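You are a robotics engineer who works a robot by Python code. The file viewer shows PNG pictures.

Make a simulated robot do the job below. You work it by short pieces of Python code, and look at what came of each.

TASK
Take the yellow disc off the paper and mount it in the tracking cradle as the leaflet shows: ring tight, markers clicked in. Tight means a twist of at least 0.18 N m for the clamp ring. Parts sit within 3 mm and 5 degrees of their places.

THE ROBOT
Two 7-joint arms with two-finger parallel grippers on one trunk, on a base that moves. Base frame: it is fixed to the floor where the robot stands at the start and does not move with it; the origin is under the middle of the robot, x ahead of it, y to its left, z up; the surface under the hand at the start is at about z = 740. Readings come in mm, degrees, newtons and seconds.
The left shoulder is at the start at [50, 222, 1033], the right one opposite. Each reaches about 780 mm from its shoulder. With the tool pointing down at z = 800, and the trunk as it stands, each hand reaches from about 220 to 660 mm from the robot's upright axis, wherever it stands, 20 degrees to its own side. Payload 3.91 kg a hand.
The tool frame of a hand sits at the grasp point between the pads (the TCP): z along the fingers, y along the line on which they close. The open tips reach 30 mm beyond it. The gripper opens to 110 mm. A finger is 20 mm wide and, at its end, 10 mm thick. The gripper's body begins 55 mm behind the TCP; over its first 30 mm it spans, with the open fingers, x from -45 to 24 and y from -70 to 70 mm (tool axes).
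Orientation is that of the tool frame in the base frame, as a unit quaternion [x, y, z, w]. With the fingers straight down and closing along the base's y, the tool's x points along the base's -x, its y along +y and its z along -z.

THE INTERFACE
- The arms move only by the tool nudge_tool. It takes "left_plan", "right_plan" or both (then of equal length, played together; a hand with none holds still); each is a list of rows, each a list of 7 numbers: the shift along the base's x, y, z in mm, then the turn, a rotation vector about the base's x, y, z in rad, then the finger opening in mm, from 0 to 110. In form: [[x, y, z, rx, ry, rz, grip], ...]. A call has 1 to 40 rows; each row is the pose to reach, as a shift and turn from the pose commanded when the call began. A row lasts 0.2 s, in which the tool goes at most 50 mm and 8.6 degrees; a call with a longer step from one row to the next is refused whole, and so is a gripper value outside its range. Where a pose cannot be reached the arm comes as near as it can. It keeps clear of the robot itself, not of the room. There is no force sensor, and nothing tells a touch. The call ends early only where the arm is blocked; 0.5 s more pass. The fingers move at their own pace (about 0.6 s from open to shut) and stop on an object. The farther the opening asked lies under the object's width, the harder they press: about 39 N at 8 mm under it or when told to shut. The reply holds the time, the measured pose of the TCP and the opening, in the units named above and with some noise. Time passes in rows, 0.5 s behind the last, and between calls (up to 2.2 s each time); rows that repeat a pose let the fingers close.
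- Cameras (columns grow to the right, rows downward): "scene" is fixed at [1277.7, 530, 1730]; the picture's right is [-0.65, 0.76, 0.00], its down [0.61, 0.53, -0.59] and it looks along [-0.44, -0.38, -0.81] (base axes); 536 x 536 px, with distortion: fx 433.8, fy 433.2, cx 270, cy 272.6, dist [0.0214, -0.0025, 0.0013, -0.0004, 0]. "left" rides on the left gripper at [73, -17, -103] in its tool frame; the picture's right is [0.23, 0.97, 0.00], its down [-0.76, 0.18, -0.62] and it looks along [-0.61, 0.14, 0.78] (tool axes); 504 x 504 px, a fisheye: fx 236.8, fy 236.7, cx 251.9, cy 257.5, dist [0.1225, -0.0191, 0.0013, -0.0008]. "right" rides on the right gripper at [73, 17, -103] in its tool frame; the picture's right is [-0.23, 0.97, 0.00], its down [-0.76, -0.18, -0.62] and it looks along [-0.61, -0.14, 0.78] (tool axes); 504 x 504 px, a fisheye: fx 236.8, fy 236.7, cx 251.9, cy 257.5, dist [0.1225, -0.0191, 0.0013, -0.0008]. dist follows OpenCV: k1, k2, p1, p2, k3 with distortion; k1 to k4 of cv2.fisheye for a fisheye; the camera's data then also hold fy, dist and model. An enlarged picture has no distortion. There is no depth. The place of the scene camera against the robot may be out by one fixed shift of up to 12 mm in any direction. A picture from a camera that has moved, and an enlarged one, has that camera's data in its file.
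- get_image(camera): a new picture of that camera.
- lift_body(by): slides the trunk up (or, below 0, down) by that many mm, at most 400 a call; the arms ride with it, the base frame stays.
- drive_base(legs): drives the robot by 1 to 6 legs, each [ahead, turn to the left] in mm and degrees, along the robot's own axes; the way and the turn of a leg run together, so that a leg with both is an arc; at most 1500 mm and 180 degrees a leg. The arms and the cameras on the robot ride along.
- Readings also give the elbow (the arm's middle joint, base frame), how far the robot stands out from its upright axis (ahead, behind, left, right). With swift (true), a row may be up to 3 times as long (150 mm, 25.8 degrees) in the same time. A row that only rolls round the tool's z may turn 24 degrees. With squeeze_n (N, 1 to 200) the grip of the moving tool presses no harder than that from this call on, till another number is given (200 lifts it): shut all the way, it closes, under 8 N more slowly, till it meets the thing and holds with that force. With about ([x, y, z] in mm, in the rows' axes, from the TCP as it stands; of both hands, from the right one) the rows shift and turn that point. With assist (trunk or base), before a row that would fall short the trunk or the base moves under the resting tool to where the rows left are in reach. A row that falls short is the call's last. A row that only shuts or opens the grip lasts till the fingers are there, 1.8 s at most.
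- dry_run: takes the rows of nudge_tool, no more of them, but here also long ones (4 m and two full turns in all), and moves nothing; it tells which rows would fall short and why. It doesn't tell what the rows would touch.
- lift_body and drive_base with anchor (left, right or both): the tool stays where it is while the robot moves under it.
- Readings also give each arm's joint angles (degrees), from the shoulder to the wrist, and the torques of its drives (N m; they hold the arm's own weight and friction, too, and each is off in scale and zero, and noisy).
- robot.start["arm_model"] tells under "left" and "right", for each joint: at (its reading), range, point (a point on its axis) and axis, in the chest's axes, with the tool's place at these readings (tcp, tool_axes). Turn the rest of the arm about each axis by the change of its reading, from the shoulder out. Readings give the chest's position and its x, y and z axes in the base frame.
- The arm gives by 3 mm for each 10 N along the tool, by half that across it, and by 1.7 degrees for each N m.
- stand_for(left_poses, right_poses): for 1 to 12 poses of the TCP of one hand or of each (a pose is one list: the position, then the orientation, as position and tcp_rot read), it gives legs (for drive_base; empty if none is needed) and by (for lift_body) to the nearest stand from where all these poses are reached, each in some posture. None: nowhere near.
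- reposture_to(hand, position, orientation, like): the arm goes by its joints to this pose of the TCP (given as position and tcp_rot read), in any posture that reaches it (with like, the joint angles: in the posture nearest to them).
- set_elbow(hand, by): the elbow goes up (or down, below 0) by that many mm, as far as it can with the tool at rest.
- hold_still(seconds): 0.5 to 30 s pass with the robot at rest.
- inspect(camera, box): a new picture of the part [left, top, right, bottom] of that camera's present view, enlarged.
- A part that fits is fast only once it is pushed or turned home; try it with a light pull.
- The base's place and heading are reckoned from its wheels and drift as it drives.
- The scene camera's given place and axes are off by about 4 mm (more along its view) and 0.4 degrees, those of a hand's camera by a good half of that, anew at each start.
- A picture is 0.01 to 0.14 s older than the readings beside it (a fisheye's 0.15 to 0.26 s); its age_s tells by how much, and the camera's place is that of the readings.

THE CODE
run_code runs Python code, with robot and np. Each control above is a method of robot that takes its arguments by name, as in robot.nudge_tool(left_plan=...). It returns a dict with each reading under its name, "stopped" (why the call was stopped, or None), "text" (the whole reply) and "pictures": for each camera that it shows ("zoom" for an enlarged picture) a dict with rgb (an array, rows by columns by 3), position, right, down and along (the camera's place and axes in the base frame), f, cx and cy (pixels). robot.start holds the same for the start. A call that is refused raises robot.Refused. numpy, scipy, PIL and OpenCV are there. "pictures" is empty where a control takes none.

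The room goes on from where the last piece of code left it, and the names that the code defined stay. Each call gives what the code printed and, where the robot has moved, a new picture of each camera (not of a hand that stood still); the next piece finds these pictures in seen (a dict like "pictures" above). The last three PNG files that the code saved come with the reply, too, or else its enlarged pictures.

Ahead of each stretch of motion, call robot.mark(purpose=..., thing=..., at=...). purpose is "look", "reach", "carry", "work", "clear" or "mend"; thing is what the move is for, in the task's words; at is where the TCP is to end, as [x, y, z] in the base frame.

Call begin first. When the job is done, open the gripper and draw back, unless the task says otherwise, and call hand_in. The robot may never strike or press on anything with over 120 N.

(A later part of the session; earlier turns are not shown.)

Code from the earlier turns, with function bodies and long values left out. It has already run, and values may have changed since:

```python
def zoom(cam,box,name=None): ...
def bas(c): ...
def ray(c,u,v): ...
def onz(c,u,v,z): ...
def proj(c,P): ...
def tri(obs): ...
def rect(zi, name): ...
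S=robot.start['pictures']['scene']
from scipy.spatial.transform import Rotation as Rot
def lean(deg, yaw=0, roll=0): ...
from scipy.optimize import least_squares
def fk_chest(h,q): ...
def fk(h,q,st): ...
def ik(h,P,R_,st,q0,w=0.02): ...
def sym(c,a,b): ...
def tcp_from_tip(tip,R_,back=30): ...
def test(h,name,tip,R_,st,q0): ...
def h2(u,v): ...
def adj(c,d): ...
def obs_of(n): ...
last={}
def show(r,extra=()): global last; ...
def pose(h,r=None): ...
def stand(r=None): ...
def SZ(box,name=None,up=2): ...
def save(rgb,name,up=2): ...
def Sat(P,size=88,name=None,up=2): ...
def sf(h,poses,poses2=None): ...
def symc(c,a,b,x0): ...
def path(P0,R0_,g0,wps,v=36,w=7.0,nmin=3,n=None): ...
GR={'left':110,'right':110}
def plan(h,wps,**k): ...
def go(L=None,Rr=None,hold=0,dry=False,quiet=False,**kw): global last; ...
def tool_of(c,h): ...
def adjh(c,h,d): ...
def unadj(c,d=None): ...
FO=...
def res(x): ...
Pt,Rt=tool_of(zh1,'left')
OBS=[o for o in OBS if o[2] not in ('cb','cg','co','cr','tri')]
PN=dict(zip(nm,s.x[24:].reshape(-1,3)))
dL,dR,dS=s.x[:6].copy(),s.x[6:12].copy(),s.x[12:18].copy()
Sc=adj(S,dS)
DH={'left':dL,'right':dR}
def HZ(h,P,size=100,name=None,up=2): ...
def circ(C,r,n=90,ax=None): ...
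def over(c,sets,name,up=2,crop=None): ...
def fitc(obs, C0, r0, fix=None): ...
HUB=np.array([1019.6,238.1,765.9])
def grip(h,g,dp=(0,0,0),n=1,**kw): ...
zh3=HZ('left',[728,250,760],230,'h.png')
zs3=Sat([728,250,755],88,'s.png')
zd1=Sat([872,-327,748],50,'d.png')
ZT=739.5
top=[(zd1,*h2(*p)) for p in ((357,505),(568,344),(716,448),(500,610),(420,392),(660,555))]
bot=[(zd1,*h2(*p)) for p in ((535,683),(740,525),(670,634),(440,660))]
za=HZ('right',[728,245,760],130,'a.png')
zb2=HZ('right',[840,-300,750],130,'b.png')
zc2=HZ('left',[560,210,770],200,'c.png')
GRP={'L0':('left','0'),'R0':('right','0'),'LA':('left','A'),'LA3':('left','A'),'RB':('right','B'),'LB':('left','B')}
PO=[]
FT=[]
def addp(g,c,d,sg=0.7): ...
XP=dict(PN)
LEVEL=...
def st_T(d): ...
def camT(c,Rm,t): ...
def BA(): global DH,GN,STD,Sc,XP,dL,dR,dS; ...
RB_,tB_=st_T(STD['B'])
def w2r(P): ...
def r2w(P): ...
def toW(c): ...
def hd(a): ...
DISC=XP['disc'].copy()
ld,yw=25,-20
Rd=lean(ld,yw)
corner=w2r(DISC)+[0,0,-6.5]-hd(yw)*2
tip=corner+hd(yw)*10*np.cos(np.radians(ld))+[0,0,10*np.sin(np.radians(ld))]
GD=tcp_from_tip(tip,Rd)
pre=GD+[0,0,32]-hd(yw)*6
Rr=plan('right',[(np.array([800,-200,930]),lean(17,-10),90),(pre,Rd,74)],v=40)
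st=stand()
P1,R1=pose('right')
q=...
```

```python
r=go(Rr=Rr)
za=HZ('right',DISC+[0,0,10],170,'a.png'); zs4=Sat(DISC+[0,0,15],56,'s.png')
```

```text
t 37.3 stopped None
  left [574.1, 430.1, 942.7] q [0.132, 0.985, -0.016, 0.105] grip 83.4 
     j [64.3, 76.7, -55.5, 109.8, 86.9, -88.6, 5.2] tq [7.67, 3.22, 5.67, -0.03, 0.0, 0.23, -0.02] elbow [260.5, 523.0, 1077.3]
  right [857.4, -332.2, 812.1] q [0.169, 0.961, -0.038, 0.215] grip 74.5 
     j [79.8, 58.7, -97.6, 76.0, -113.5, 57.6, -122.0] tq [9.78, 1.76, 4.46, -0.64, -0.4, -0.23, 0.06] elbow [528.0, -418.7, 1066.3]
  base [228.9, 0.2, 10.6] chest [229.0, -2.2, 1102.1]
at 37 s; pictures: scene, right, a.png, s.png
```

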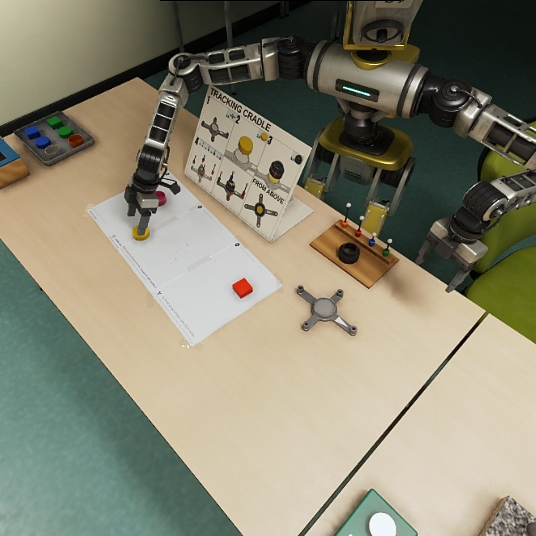

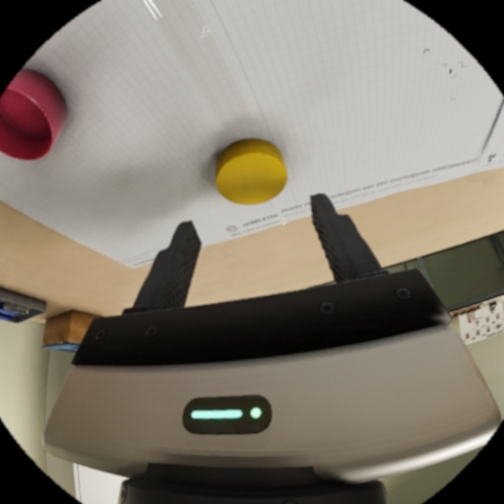

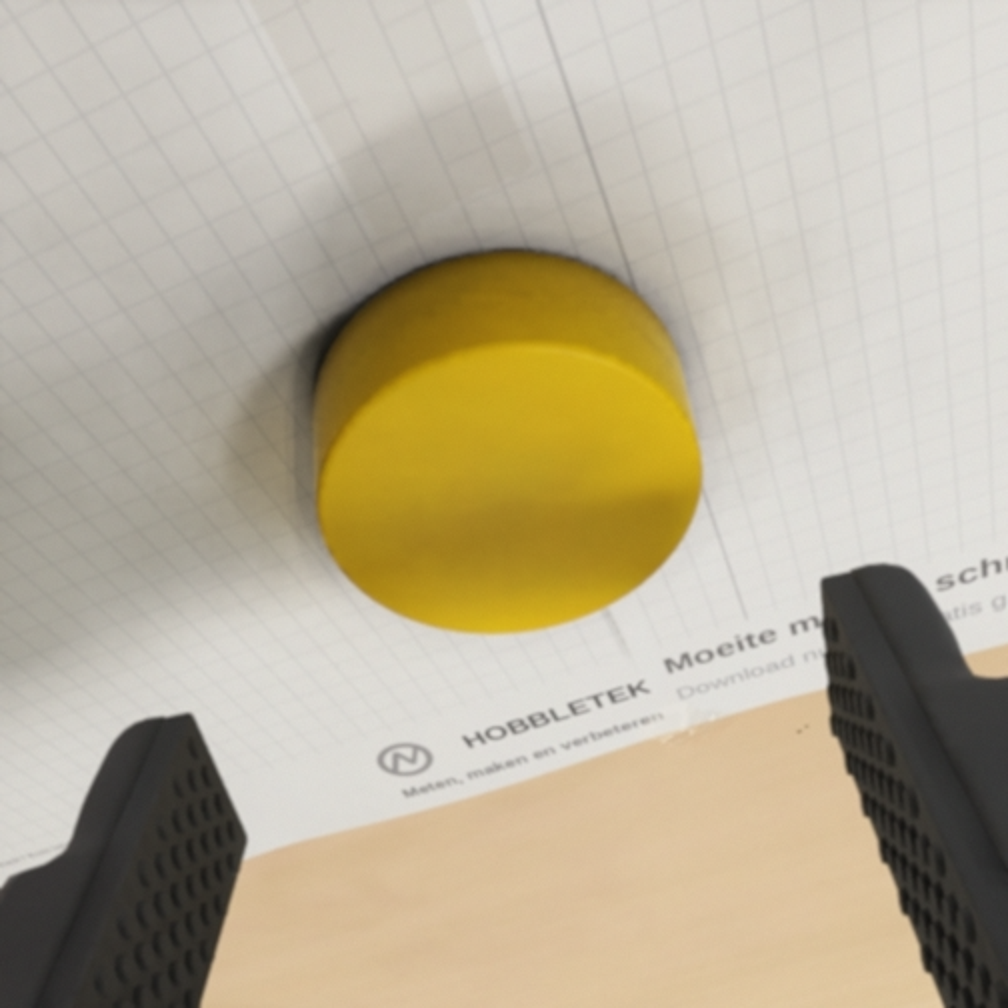

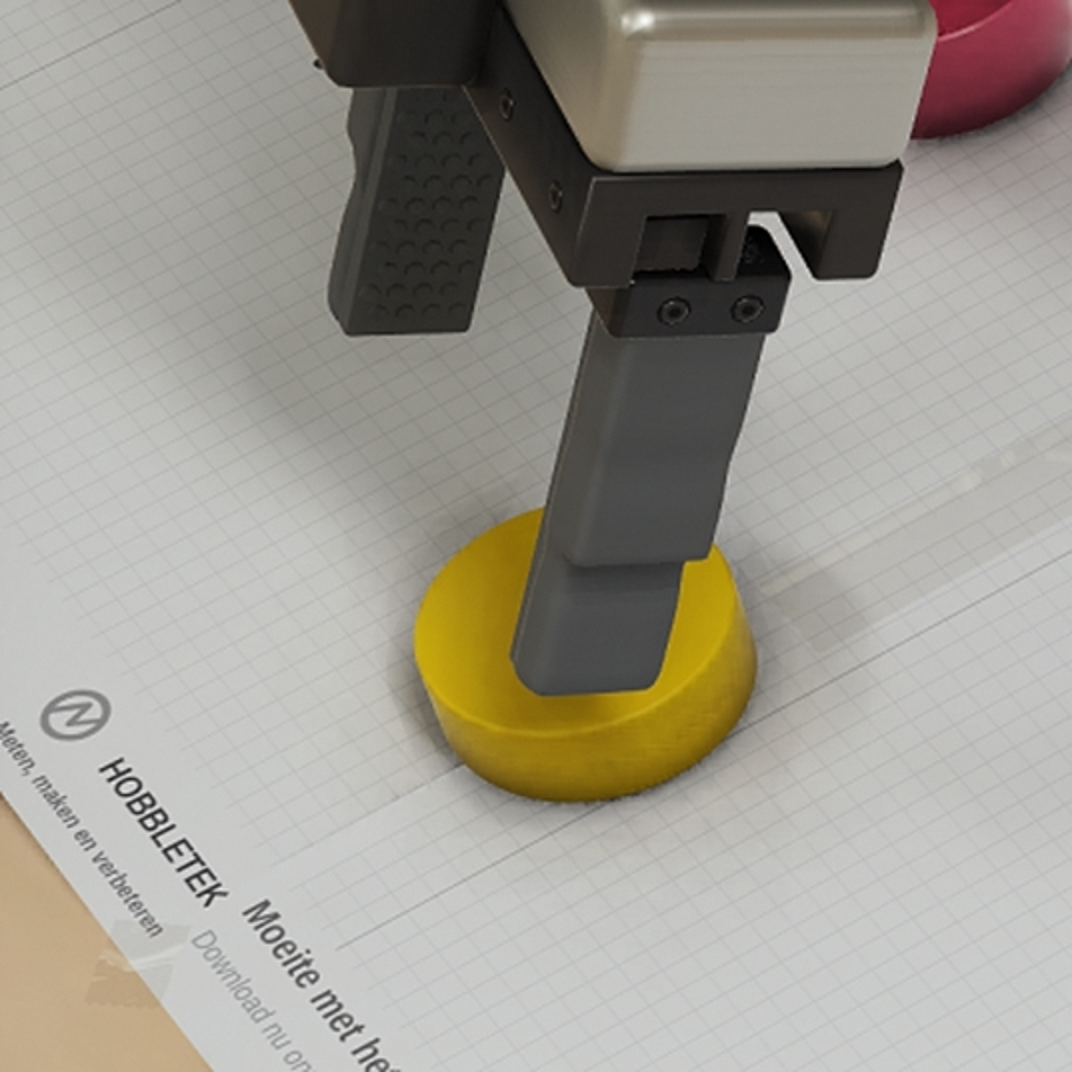

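```python
def cuv(c,pts,C0,r0):
    x,e=fitc([(c,*h2(*p)) for p in pts],C0,r0,fix=C0[2]); u,v=proj(c,[x[0],x[1],C0[2]])[0]; print('  circle',x,round(e,2)); return (2*u+.5,2*v+.5)
GRP['RD']=('right','B')
addp('RD',za,dict(disc=cuv(za,[(319,495),(702,468),(530,342),(497,633),(380,392),(645,580)],DISC,25)),0.7)
for sxy,uv in (((1,-1),(191,713)),((-1,-1),(247,843)),((1,1),(821,580))): FT.append(('RD',False,za['raw'],za['tool'],74.2,sxy,h2(*uv)))
zs4r=unadj(zs4)
for sxy,uv in (((-1,-1),(347,336)),((1,-1),(470,332)),((-1,1),(511,657))): FT.append(('RD',True,zs4r,za['tool'],74.2,sxy,h2(*uv)))
BA(); RB_,tB_=st_T(STD['B'])
for n in ('wb','wg','wo','wr','disc','fl'): print(n,XP[n])
print('disc in robot frame',w2r(XP['disc'])-GN['RD'][:3], za['tool'][0], pose('right')[0])
```

```text
circle [ 868.19 -333.99  753.65   25.33] 0.4
rms
0.7718406260884125
dL
[-0.12 -1.65  1.12 -0.14 -0.14 -0.02]
dR
[ 0.68  0.01  0.51  0.2   0.05 -0.1 ]
dS
[-13.87  -1.62   3.02  -0.26  -0.07  -0.09]
fg
0.9518861175710318
{'0': array([0., 0., 0.]), 'A': array([-1.11, -2.79,  0.4 ]), 'B': array([-1.67, -0.38,  0.16])}
L0 [ 0.23 -0.39 -0.16  0.07 -0.02 -0.06]
R0 [-0.09  0.45  0.7   0.04 -0.    0.06]
LA [ 0.24 -0.05 -0.28 -0.06 -0.02 -0.09]
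LA3 [-0.25  0.01  0.54 -0.01  0.    0.06]
RB [-0.03 -0.56 -0.08 -0.11 -0.01  0.02]
LB [ 0.11  0.5   0.12  0.02 -0.02 -0.  ]
RD [-0.1   0.06 -0.87 -0.03  0.01 -0.03]
[('L0', 'rbl', array([-3.86,  5.57])), ('LB', 'rbl', array([ 0.68, -2.33]))]
[-0.41  0.44  1.45 -0.72 -0.52 -0.7  -0.87  0.06 -0.21  0.44 -0.14 -0.41
 -0.02 -0.22 -0.88  2.42 -0.1  -0.34  0.5   2.34 -0.37  0.55  0.08 -1.17
  1.08 -0.8   0.62 -1.03 -0.61 -0.51  0.79 -0.55 -0.54  0.11]
wb [658.36 248.52 762.  ]
wg [717.42 160.67 761.88]
wo [794.65 240.93 761.82]
wr [727.69 339.15 761.95]
disc [ 866.2  -332.13  755.3 ]
fl [587.18 296.82 746.47]
disc in robot frame [ 867.04 -333.59  756.17] [ 858.5  -334.06  812.44] [ 857.4 -332.2  812.1]
at 37 s; pictures: none, as the robot has not moved
```

```python
def tool_now(h):
    c=robot.get_image(camera=h)['pictures'][h]; P,Rm=tool_of(c,h); return P,Rot.from_matrix(Rm)
def plan(h,wps,**k):
    P,R_=tool_now(h); return path(P,R_,GR[h],wps,**k)
Dr=w2r(XP['disc'])-GN['RD'][:3]
corner=Dr+[0,0,-6.8]-hd(yw)*2
GD=tcp_from_tip(corner+hd(yw)*10*np.cos(np.radians(ld))+[0,0,10*np.sin(np.radians(ld))],Rd)
Rr=plan('right',[(GD,Rd,62)],v=12)
r=go(Rr=Rr); print(GD,tool_now('right')[0])
za=HZ('right',XP['disc'],150,'a.png'); zs4=Sat(XP['disc']+[0,0,5],50,'s.png')
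x,e=None,None
_=over(za,[circ(XP['disc'],25)],'a.png')
```

```text
t 38.8 stopped None
  left [574.2, 430.1, 942.6] q [0.132, 0.985, -0.016, 0.105] grip 83.4 
     j [64.2, 76.7, -55.5, 109.8, 86.9, -88.6, 5.2] tq [7.73, 3.62, 5.65, -0.05, 0.01, 0.23, -0.01] elbow [260.5, 523.0, 1077.3]
  right [859.0, -329.8, 779.7] q [0.17, 0.962, -0.037, 0.21] grip 61.8 
     j [76.2, 55.7, -98.1, 71.6, -113.7, 53.9, -121.9] tq [10.19, 2.03, 4.08, -0.62, -0.51, -0.24, 0.09] elbow [537.0, -407.6, 1057.2]
  base [228.9, 0.2, 10.6] chest [229.0, -2.2, 1102.1]
[ 861.77 -331.67  780.78] [ 858.24 -330.67  779.35]
at 39 s; pictures: scene, right, s.png, a.png
```

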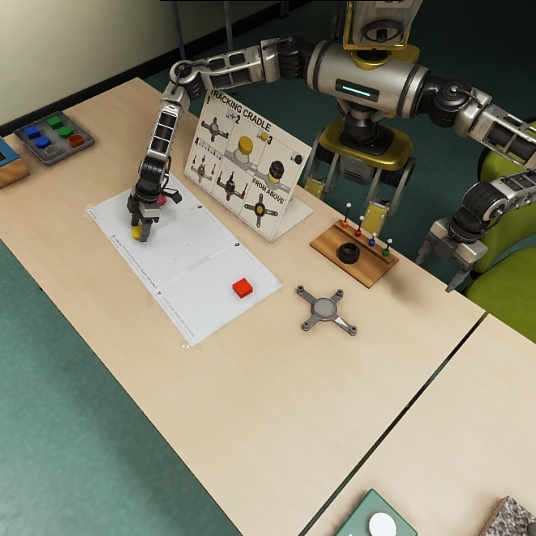

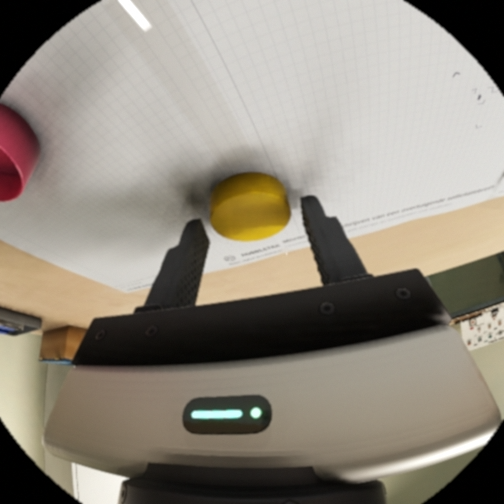

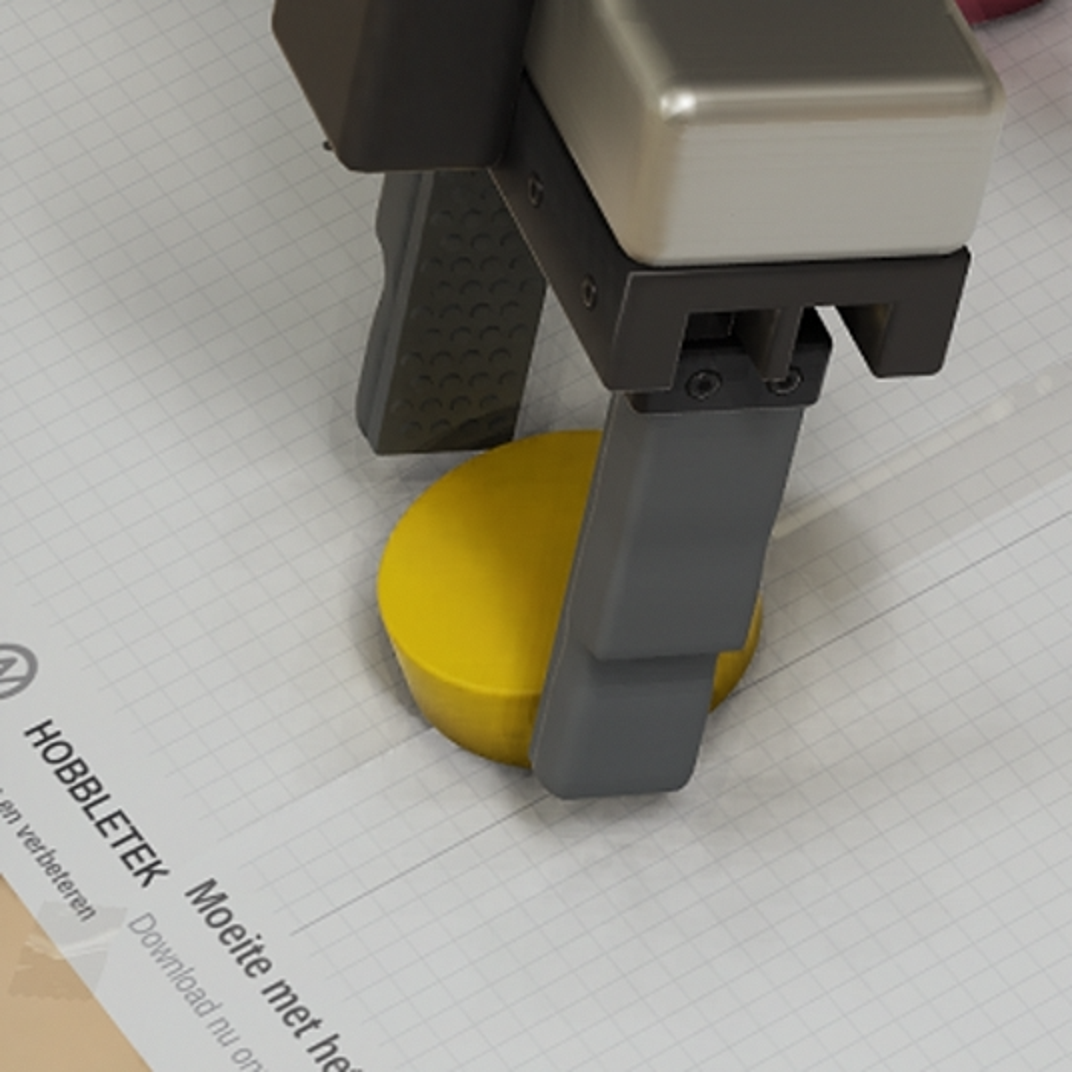

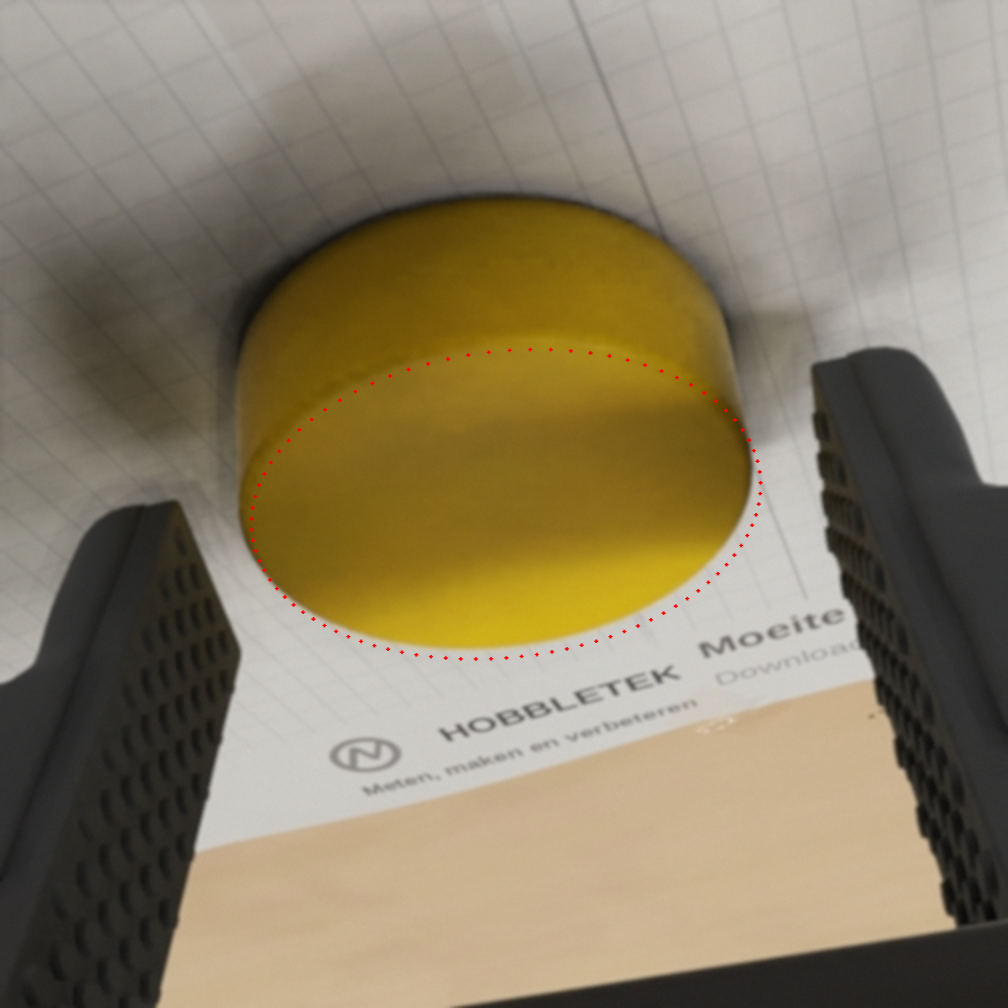

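```python
def cdist(c,C,r_,pts,ax=None):
    pr=proj(c,circ(C,r_,720,ax)); out=[]
    for p in pts:
        q=np.array(h2(*p)); i=np.argmin(np.linalg.norm(pr-q,axis=1)); t=pr[(i+1)%720]-pr[i-1]; t/=np.linalg.norm(t); out.append(t[0]*(q-pr[i])[1]-t[1]*(q-pr[i])[0])
    return out
def shifted(c,d): c=dict(c); c['position']=np.array(c['position'])+d; return c
Pw,Rw=r2w(za['tool'][0]),RB_@za['tool'][1]
def f(d):
    r=list(proj(zs4,Pw+d+Rw@[-10,-31.85,30])[0]-h2(376,455))+list(proj(zs4,Pw+d+Rw@[-10,31.85,30])[0]-h2(530,762))
    return np.r_[r,cdist(shifted(za,d),XP['disc'],25,[(239,510),(752,470),(480,649),(650,605),(300,600)])]
s=least_squares(f,np.zeros(3),diff_step=None); print(s.x,s.fun)
for sy in (-1,1):
    c_=Pw+s.x+Rw@[10,sy*30.9,30]-XP['disc']; print('corner rel. disc top centre: fwd %.1f side %.1f up %.1f'%(c_@hd(yw),c_@hd(yw+90),c_[2]))
```

```text
[ 3.04 -0.7  -0.34] [-0.12 -0.25 -1.07 -3.06 -1.74 -1.57  0.53  0.03 -2.83]
corner rel. disc top centre: fwd -2.6 side -30.8 up -7.7
corner rel. disc top centre: fwd -2.7 side 31.0 up -7.7
at 39 s; pictures: none, as the robot has not moved
```

```python
r=grip('right',0,dp=(0.4,0,0.6),n=3,squeeze_n=22)
P1,R1=tool_now('right')
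# hub from the four sockets
HUBrel=None
b0,g0,o0,r0=[XP[k] for k in ('cb','cg','co','cr')]
def rigid2(A,B):
    A=np.array(A)[:,:2];B=np.array(B)[:,:2];a=A-A.mean(0);b=B-B.mean(0); th=np.arctan2((a[:,0]*b[:,1]-a[:,1]*b[:,0]).sum(),(a*b).sum()); Rm=np.array([[np.cos(th),-np.sin(th)],[np.sin(th),np.cos(th)]]); return Rm,B.mean(0)-Rm@A.mean(0),np.degrees(th)
Rm,t,th=rigid2([PN[k] for k in ('cb','cg','co','cr')],[XP[k] for k in ('wb','wg','wo','wr')])
HUBW=np.r_[Rm@HUB[:2]+t,XP['wb'][2]+3.4]; print(HUBW,th)
yaw=Rot.from_euler('z',62,degrees=True)
offD=P1-(w2r(XP['disc'])-[3.04,-0.7,-0.34])   # TCP from the disc's top centre
PH=w2r(HUBW)+[0,0,15+9]+yaw.apply(offD); RH=yaw*R1
Rr=plan('right',[(P1+[0,2,22],R1,0),(np.array([835,-170,855]),Rot.from_euler('z',16,degrees=True)*R1,0),(np.array([765,120,850]),Rot.from_euler('z',50,degrees=True)*R1,0),(PH+[1,-4,14],RH,0),(PH,RH,0)],v=38)
d=go(Rr=Rr+[list(np.array(Rr[-1])-[0,0,17,0,0,0,0])],dry=True); print(len(Rr),PH)
st=stand(); q=np.array(last['right_joint angles'])
for row in Rr[::2]+[Rr[-1]]:
    q,e=ik('right',P1+row[:3],Rot.from_rotvec(row[3:6])*R1,st,q); print(q.round(),fk('right',q,st)[2][[3,5]].round().tolist(),round(e,1))
```

```text
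t 40.1 stopped None
  left [574.2, 430.1, 942.6] q [0.132, 0.985, -0.016, 0.105] grip 83.4 
     j [64.2, 76.7, -55.5, 109.8, 86.9, -88.6, 5.2] tq [7.83, 3.54, 5.68, -0.03, -0.01, 0.22, 0.0] elbow [260.5, 523.0, 1077.3]
  right [859.1, -329.2, 779.7] q [0.17, 0.962, -0.037, 0.21] grip 48.2 
     j [76.2, 55.7, -98.0, 71.6, -113.7, 54.0, -121.9] tq [10.13, 2.07, 4.14, -0.36, -0.44, -0.21, 0.06] elbow [537.0, -407.6, 1057.2]
  base [228.9, 0.2, 10.6] chest [229.0, -2.2, 1102.1]
[721.94 244.98 765.4 ] -15.56649455360202
DRY every row is in reach
21 [720.66 241.26 813.67]
[  78.   57.  -98.   73. -114.   56. -122.] [[536.0, -412.0, 1060.0], [785.0, -303.0, 965.0]] 0.0
[  81.   57.  -97.   78. -114.   60. -121.] [[536.0, -414.0, 1072.0], [781.0, -282.0, 997.0]] 0.0
[  84.   53.  -97.   86. -115.   65. -119.] [[549.0, -400.0, 1079.0], [768.0, -221.0, 1020.0]] 0.0
[  85.   47.  -96.   89. -116.   67. -117.] [[569.0, -373.0, 1080.0], [754.0, -158.0, 1027.0]] 0.0
[  85.   40.  -97.   90. -116.   68. -117.] [[586.0, -342.0, 1078.0], [741.0, -104.0, 1027.0]] 0.0
[  85.   32.  -96.   89. -116.   67. -118.] [[601.0, -304.0, 1075.0], [728.0, -49.0, 1026.0]] 0.0
[  84.   24.  -96.   85. -116.   67. -121.] [[612.0, -260.0, 1072.0], [715.0, 5.0, 1025.0]] 0.0
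[  84.   14.  -96.   80. -115.   66. -125.] [[615.0, -212.0, 1068.0], [701.0, 60.0, 1023.0]] 0.0
[  83.    4.  -96.   71. -114.   65. -131.] [[610.0, -157.0, 1062.0], [684.0, 119.0, 1020.0]] 0.0
[  81.   -8.  -96.   60. -113.   62. -137.] [[591.0, -100.0, 1052.0], [665.0, 175.0, 1006.0]] 0.0
[  78.  -11.  -97.   55. -113.   60. -139.] [[582.0, -84.0, 1041.0], [661.0, 188.0, 986.0]] 0.0
[  78.  -11.  -97.   55. -113.   60. -139.] [[582.0, -84.0, 1041.0], [661.0, 188.0, 986.0]] 0.0
at 40 s; pictures: scene, right
```

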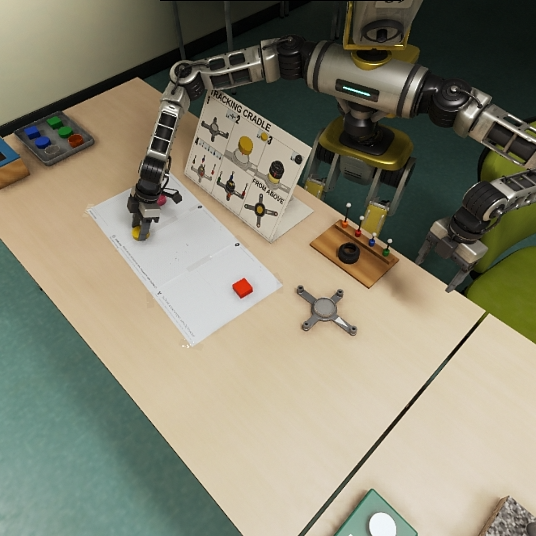

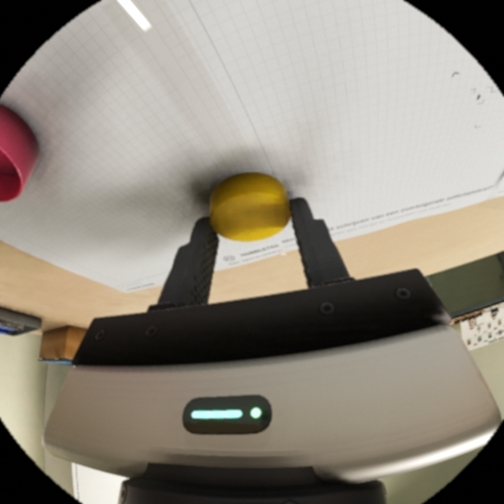

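```python
robot.mark(purpose='carry',thing='yellow disc',at=(PH-[0,0,15.5]).tolist())
r=go(Rr=Rr,hold=1)
za=HZ('right',HUBW+[0,0,6],150,'a.png'); zs4=Sat(HUBW+[0,0,6],50,'s.png'); zc2=HZ('left',HUBW+[0,0,6],70,'c.png')
```

```text
t 44.9 stopped None
  left [574.2, 430.0, 942.6] q [0.132, 0.985, -0.016, 0.105] grip 83.4 
     j [64.8, 76.6, -55.2, 109.8, 87.2, -89.3, 5.2] tq [7.61, 3.96, 5.6, -0.07, 0.0, 0.23, 0.01] elbow [263.2, 527.2, 1069.3]
  right [721.8, 242.8, 811.6] q [-0.351, 0.912, 0.076, 0.199] grip 48.2 
     j [79.4, -11.3, -98.1, 54.4, -111.3, 59.8, -138.7] tq [11.9, -1.08, 3.79, -0.34, -0.3, -0.22, 0.06] elbow [579.5, -81.0, 1041.3]
  base [228.9, 0.2, 10.6] chest [228.4, -0.6, 1096.9]
at 45 s; pictures: scene, right, a.png, s.png, c.png
```

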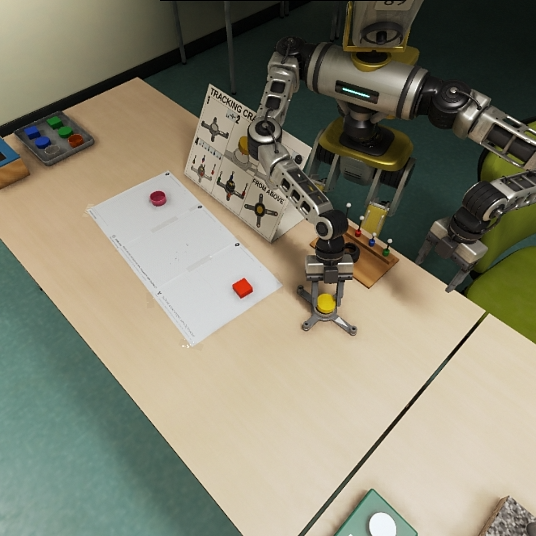

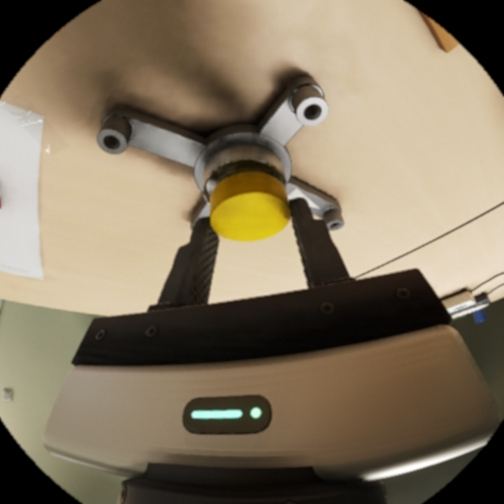

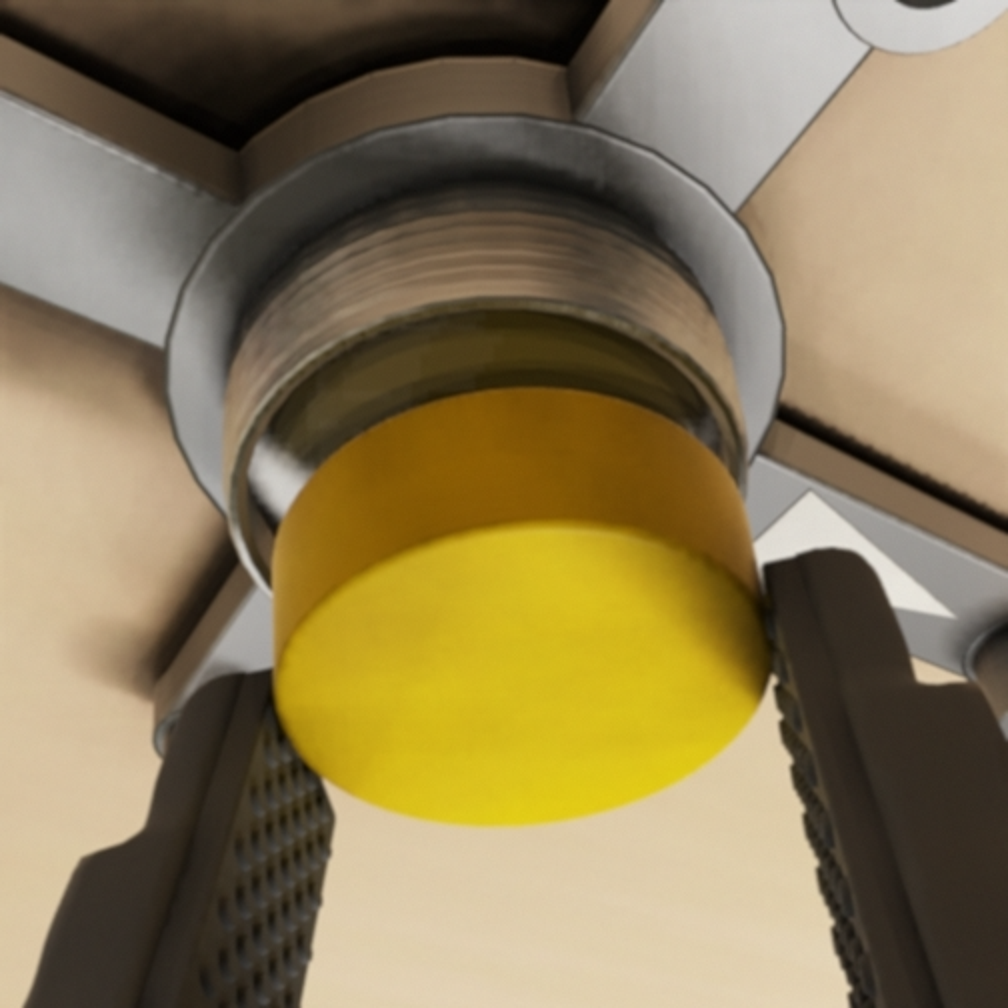

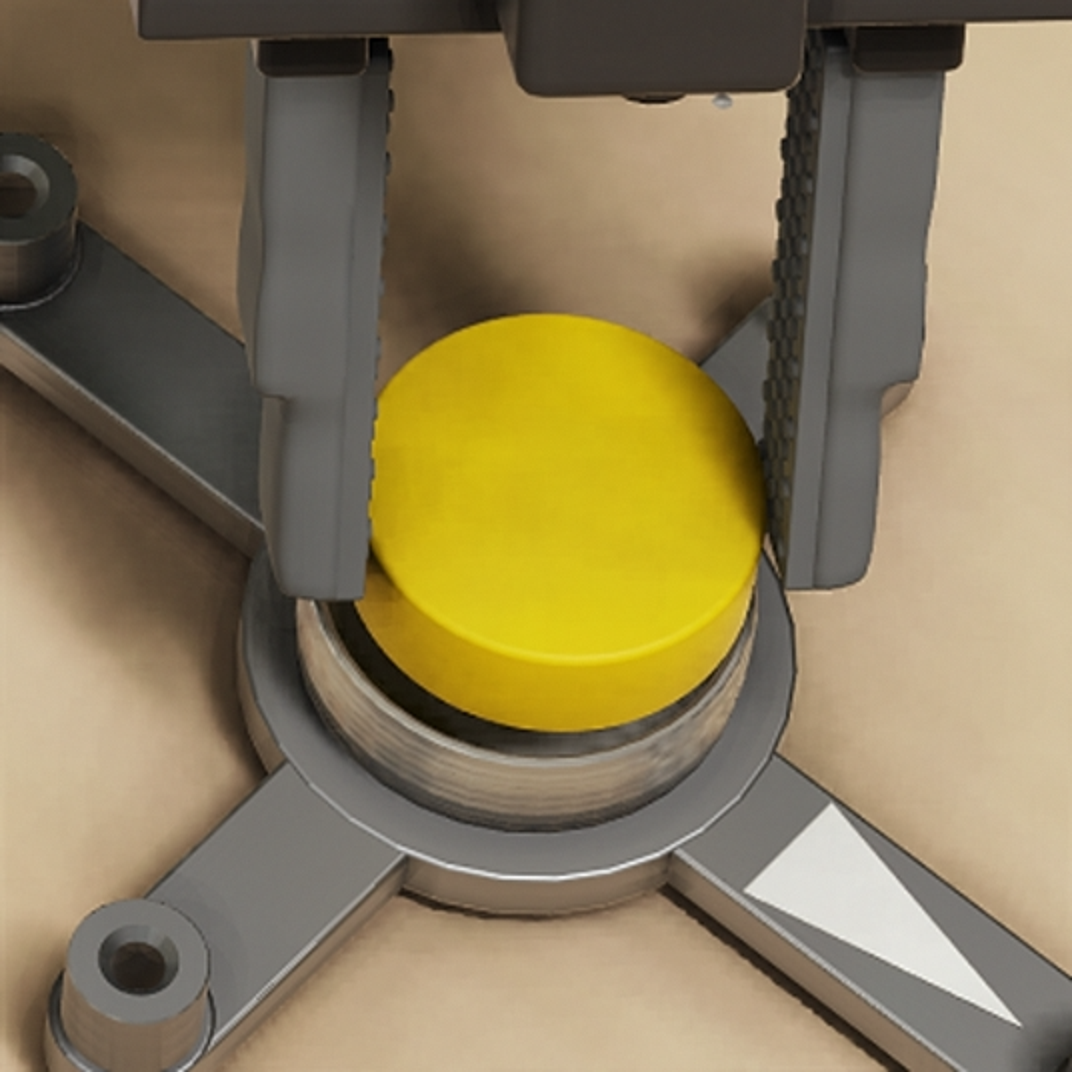

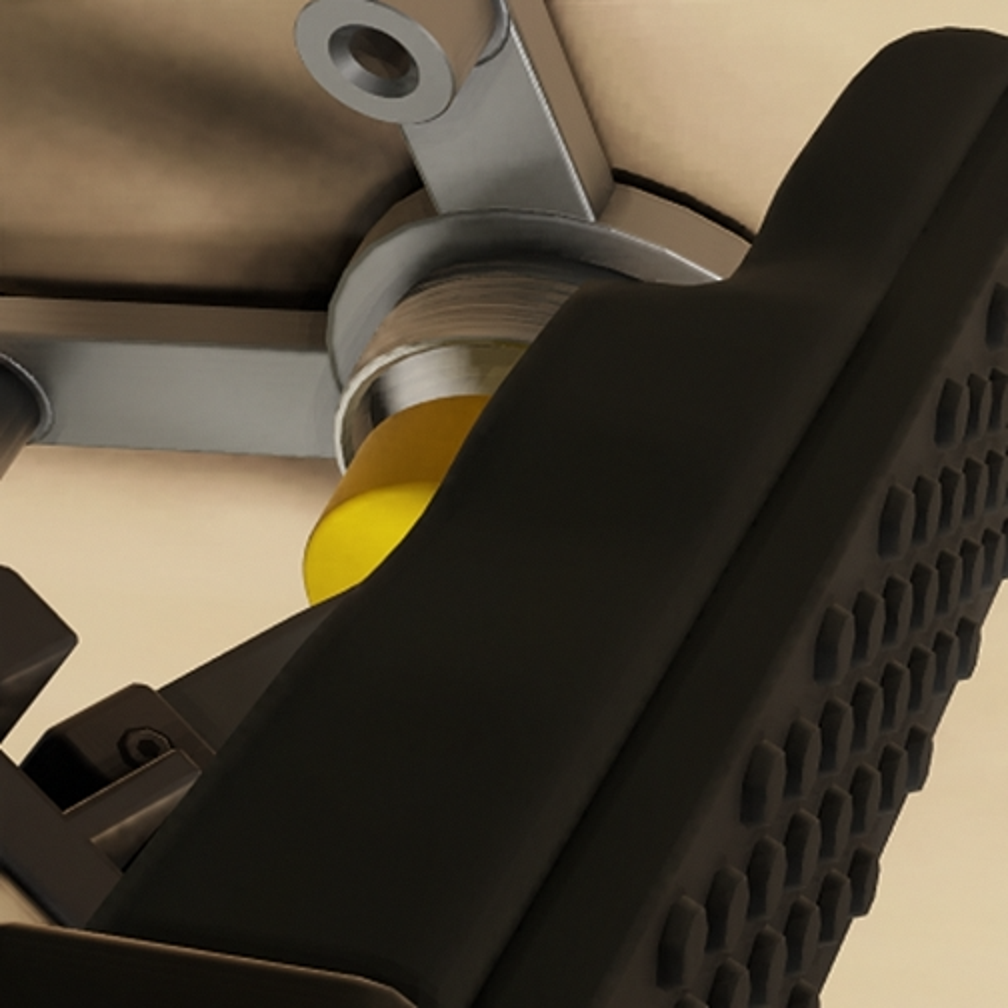

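```python
def fit_disc(hc,sc,H,Sx,d0):
    def f(x):
        hub=np.r_[x[:2],HUBW[2]]; c=shifted(hc,x[2:5]); D=hub+x[5:8]; ax=np.r_[x[8:10]/57.3,1]; ax/=np.linalg.norm(ax); rd,hd_,rf,rr=x[10:14]; r=[]
        for cam,O in ((c,H),(sc,Sx)):
            r+=cdist(cam,hub-[0,0,15.9],rf,O.get('fl',[]))+cdist(cam,hub,rr,O.get('rim',[]))+cdist(cam,D+ax*hd_,rd-0.2,O.get('top',[]),ax)+cdist(cam,D,rd-0.2,O.get('bot',[]),ax)
        return np.r_[r,x[2:5]/3,x[8:10]/0.7,(rd-25)/0.2,(hd_-15)/0.3,(rf-33.5)/0.3,(rr-27.4)/0.2]
    s=least_squares(f,np.r_[HUBW[:2],0,0,0,d0,0,0,25,15,33.5,27.4],x_scale=1.0,diff_step=None); x=s.x
    print('hub',x[:2],'cam shift',x[2:5],'disc bottom from rim centre',x[5:8],'tilt',x[8:10],'dims',x[10:],'rms',np.sqrt(np.mean(s.fun**2)).round(2)); return x
H=dict(fl=[(167,370),(240,208),(400,126),(510,115),(660,155),(785,345),(190,465)],rim=[(226,500),(290,372),(400,312),(520,297),(650,335),(262,583)],top=[(275,690),(773,655),(545,521),(505,826),(350,583),(680,550),(330,783),(700,763)],bot=[(530,387),(380,425),(680,430)])
Sx=dict(fl=[(243,630),(330,805),(530,879),(700,825),(796,660)],rim=[(316,640),(400,730),(535,766),(680,727)],top=[(545,313),(766,500),(560,664),(440,350),(690,365),(420,610),(720,600)],bot=[(565,732),(420,680),(700,680)])
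x=fit_disc(za,zs4,H,Sx,[0,0,8])
def show_disc(x,hc,sc):
    hub=np.r_[x[:2],HUBW[2]]; D=hub+x[5:8]; ax=np.r_[x[8:10]/57.3,1]; ax/=np.linalg.norm(ax)
    sets=[circ(hub-[0,0,15.9],x[12]),circ(hub,x[13]),circ(D+ax*x[11],x[10]-.2,ax=ax),circ(D,x[10]-.2,ax=ax),circ(hub,25.5)]
    over(shifted(hc,x[2:5]),sets,'a.png'); over(sc,sets,'s.png')
show_disc(x,za,zs4)
```

```text
hub [723.24 245.34] cam shift [ 0.22  1.61 -1.21] disc bottom from rim centre [0.4  2.22 7.  ] tilt [0.28 0.15] dims [24.62 15.58 33.69 27.26] rms 1.32
at 45 s; pictures: a.png, s.png
```

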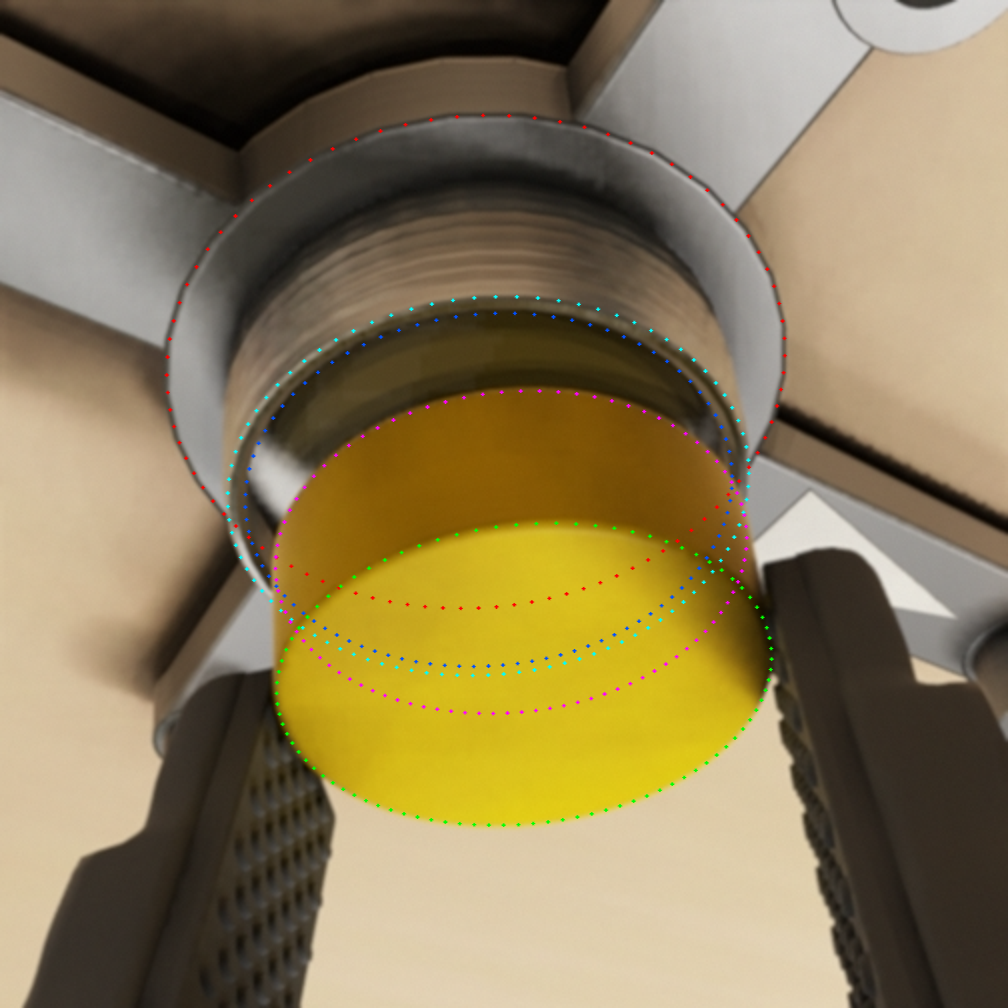

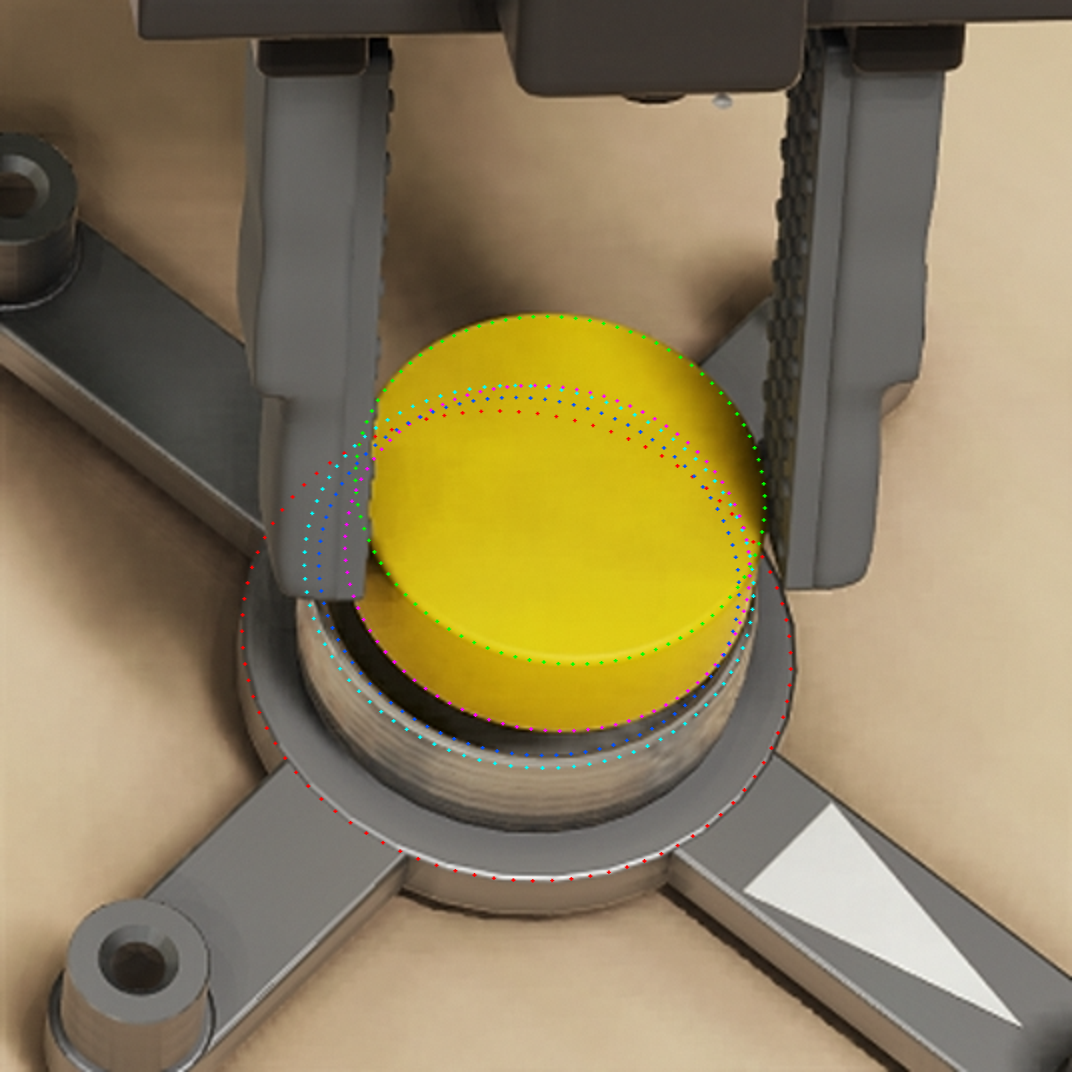

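```python
def step(h,dp,n=3,rv=(0,0,0),g=None,hold=0,**kw):
    g=GR[h] if g is None else g
    rows=[[*(np.array(dp,float)*k/n),*(np.array(rv,float)*k/n),float(g)] for k in range(1,n+1)]; rows=[[float(a) for a in r_] for r_ in rows]
    return go(L=rows,hold=hold,**kw) if h=='left' else go(Rr=rows,hold=hold,**kw)
r=step('right',(-0.4,-2.2,-5.2),n=2,hold=1)
za=HZ('right',HUBW+[0,0,3],150,'a.png'); zs4=Sat(HUBW+[0,0,6],50,'s.png')
x2=x.copy(); x2[5:8]=[0,0,1.8]; show_disc(x2,za,zs4)
```

```text
t 45.6 stopped None
  left [574.2, 430.1, 942.6] q [0.132, 0.985, -0.016, 0.105] grip 83.4 
     j [64.8, 76.6, -55.2, 109.8, 87.2, -89.4, 5.2] tq [7.83, 3.54, 5.73, -0.1, 0.0, 0.22, -0.01] elbow [263.2, 527.2, 1069.3]
  right [720.2, 239.5, 807.9] q [-0.351, 0.912, 0.076, 0.199] grip 48.2 
     j [79.0, -10.9, -98.5, 55.0, -111.7, 59.4, -138.3] tq [11.74, -0.38, 3.58, 0.32, -0.45, -0.33, 0.07] elbow [582.1, -84.1, 1038.7]
  base [228.9, 0.2, 10.6] chest [228.4, -0.6, 1096.9]
at 46 s; pictures: scene, right, a.png, s.png
```

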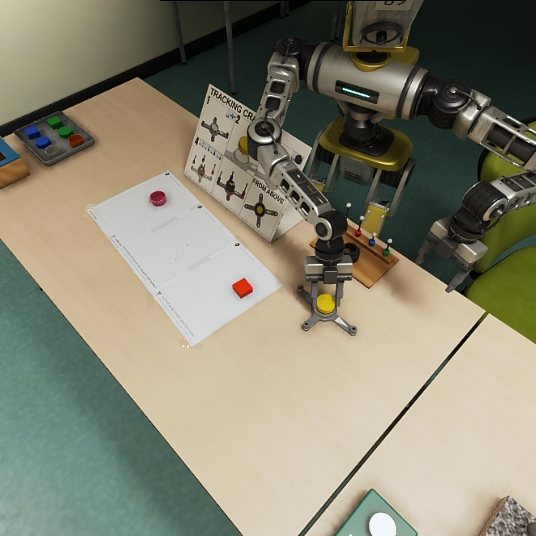

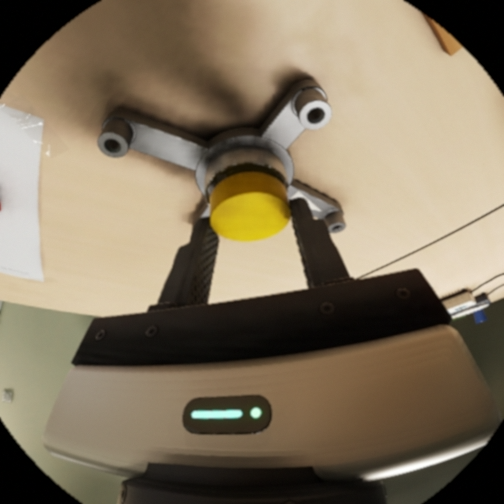

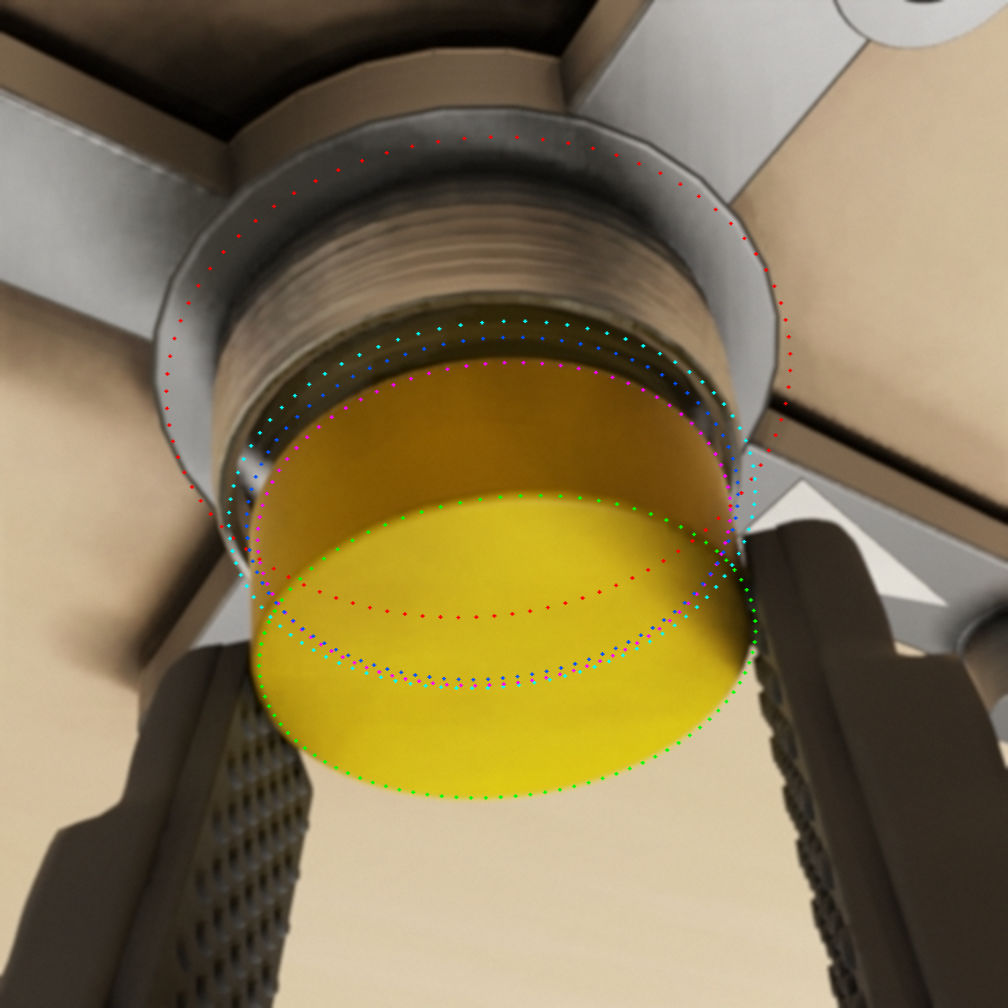

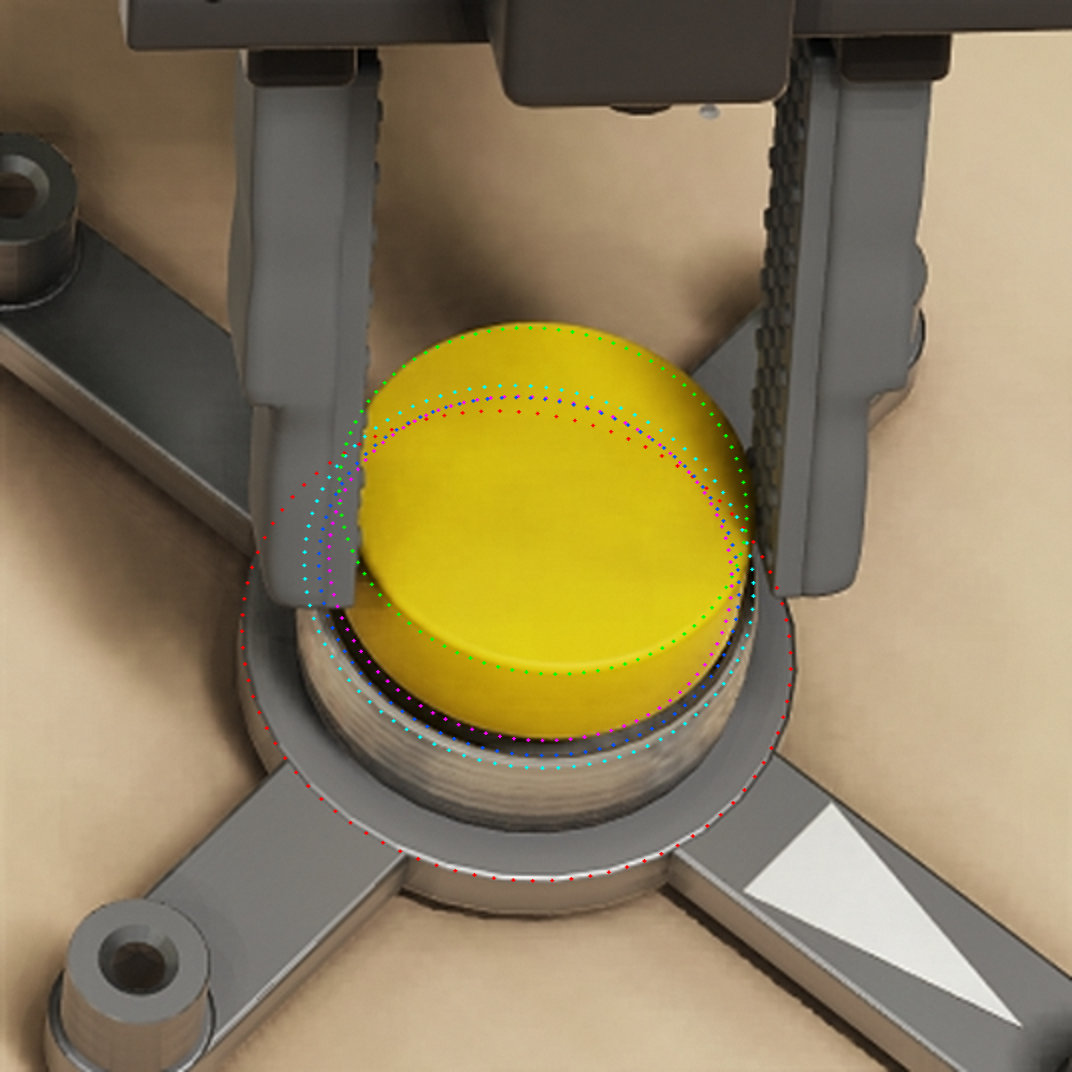

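```python
print(za['raw'].get('age_s'),zs4.get('age_s'))
H=dict(fl=[(154,370),(228,200),(400,114),(500,107),(650,146),(777,330),(178,462)],rim=[(216,490),(282,362),(400,302),(510,290),(640,327),(244,567)],top=[(251,660),(754,628),(525,492),(485,798),(330,554),(660,521),(310,755),(680,735)],bot=[(510,358),(360,396),(660,401)])
Sx=dict(fl=[(243,630),(330,805),(530,879),(700,825),(796,660)],rim=[(316,640),(400,730),(535,766),(680,727)],top=[(533,321),(754,508),(548,672),(428,358),(678,373),(408,618),(708,608)],bot=[(553,740),(408,688),(688,688)])
x=fit_disc(za,zs4,H,Sx,[0,0,3]); show_disc(x,za,zs4)
```

```text
0.21 0.112
hub [723.29 245.27] cam shift [0.73 3.12 1.39] disc bottom from rim centre [0.61 1.17 4.39] tilt [0.36 0.15] dims [24.66 15.52 33.68 27.25] rms 1.33
at 46 s; pictures: a.png, s.png
```

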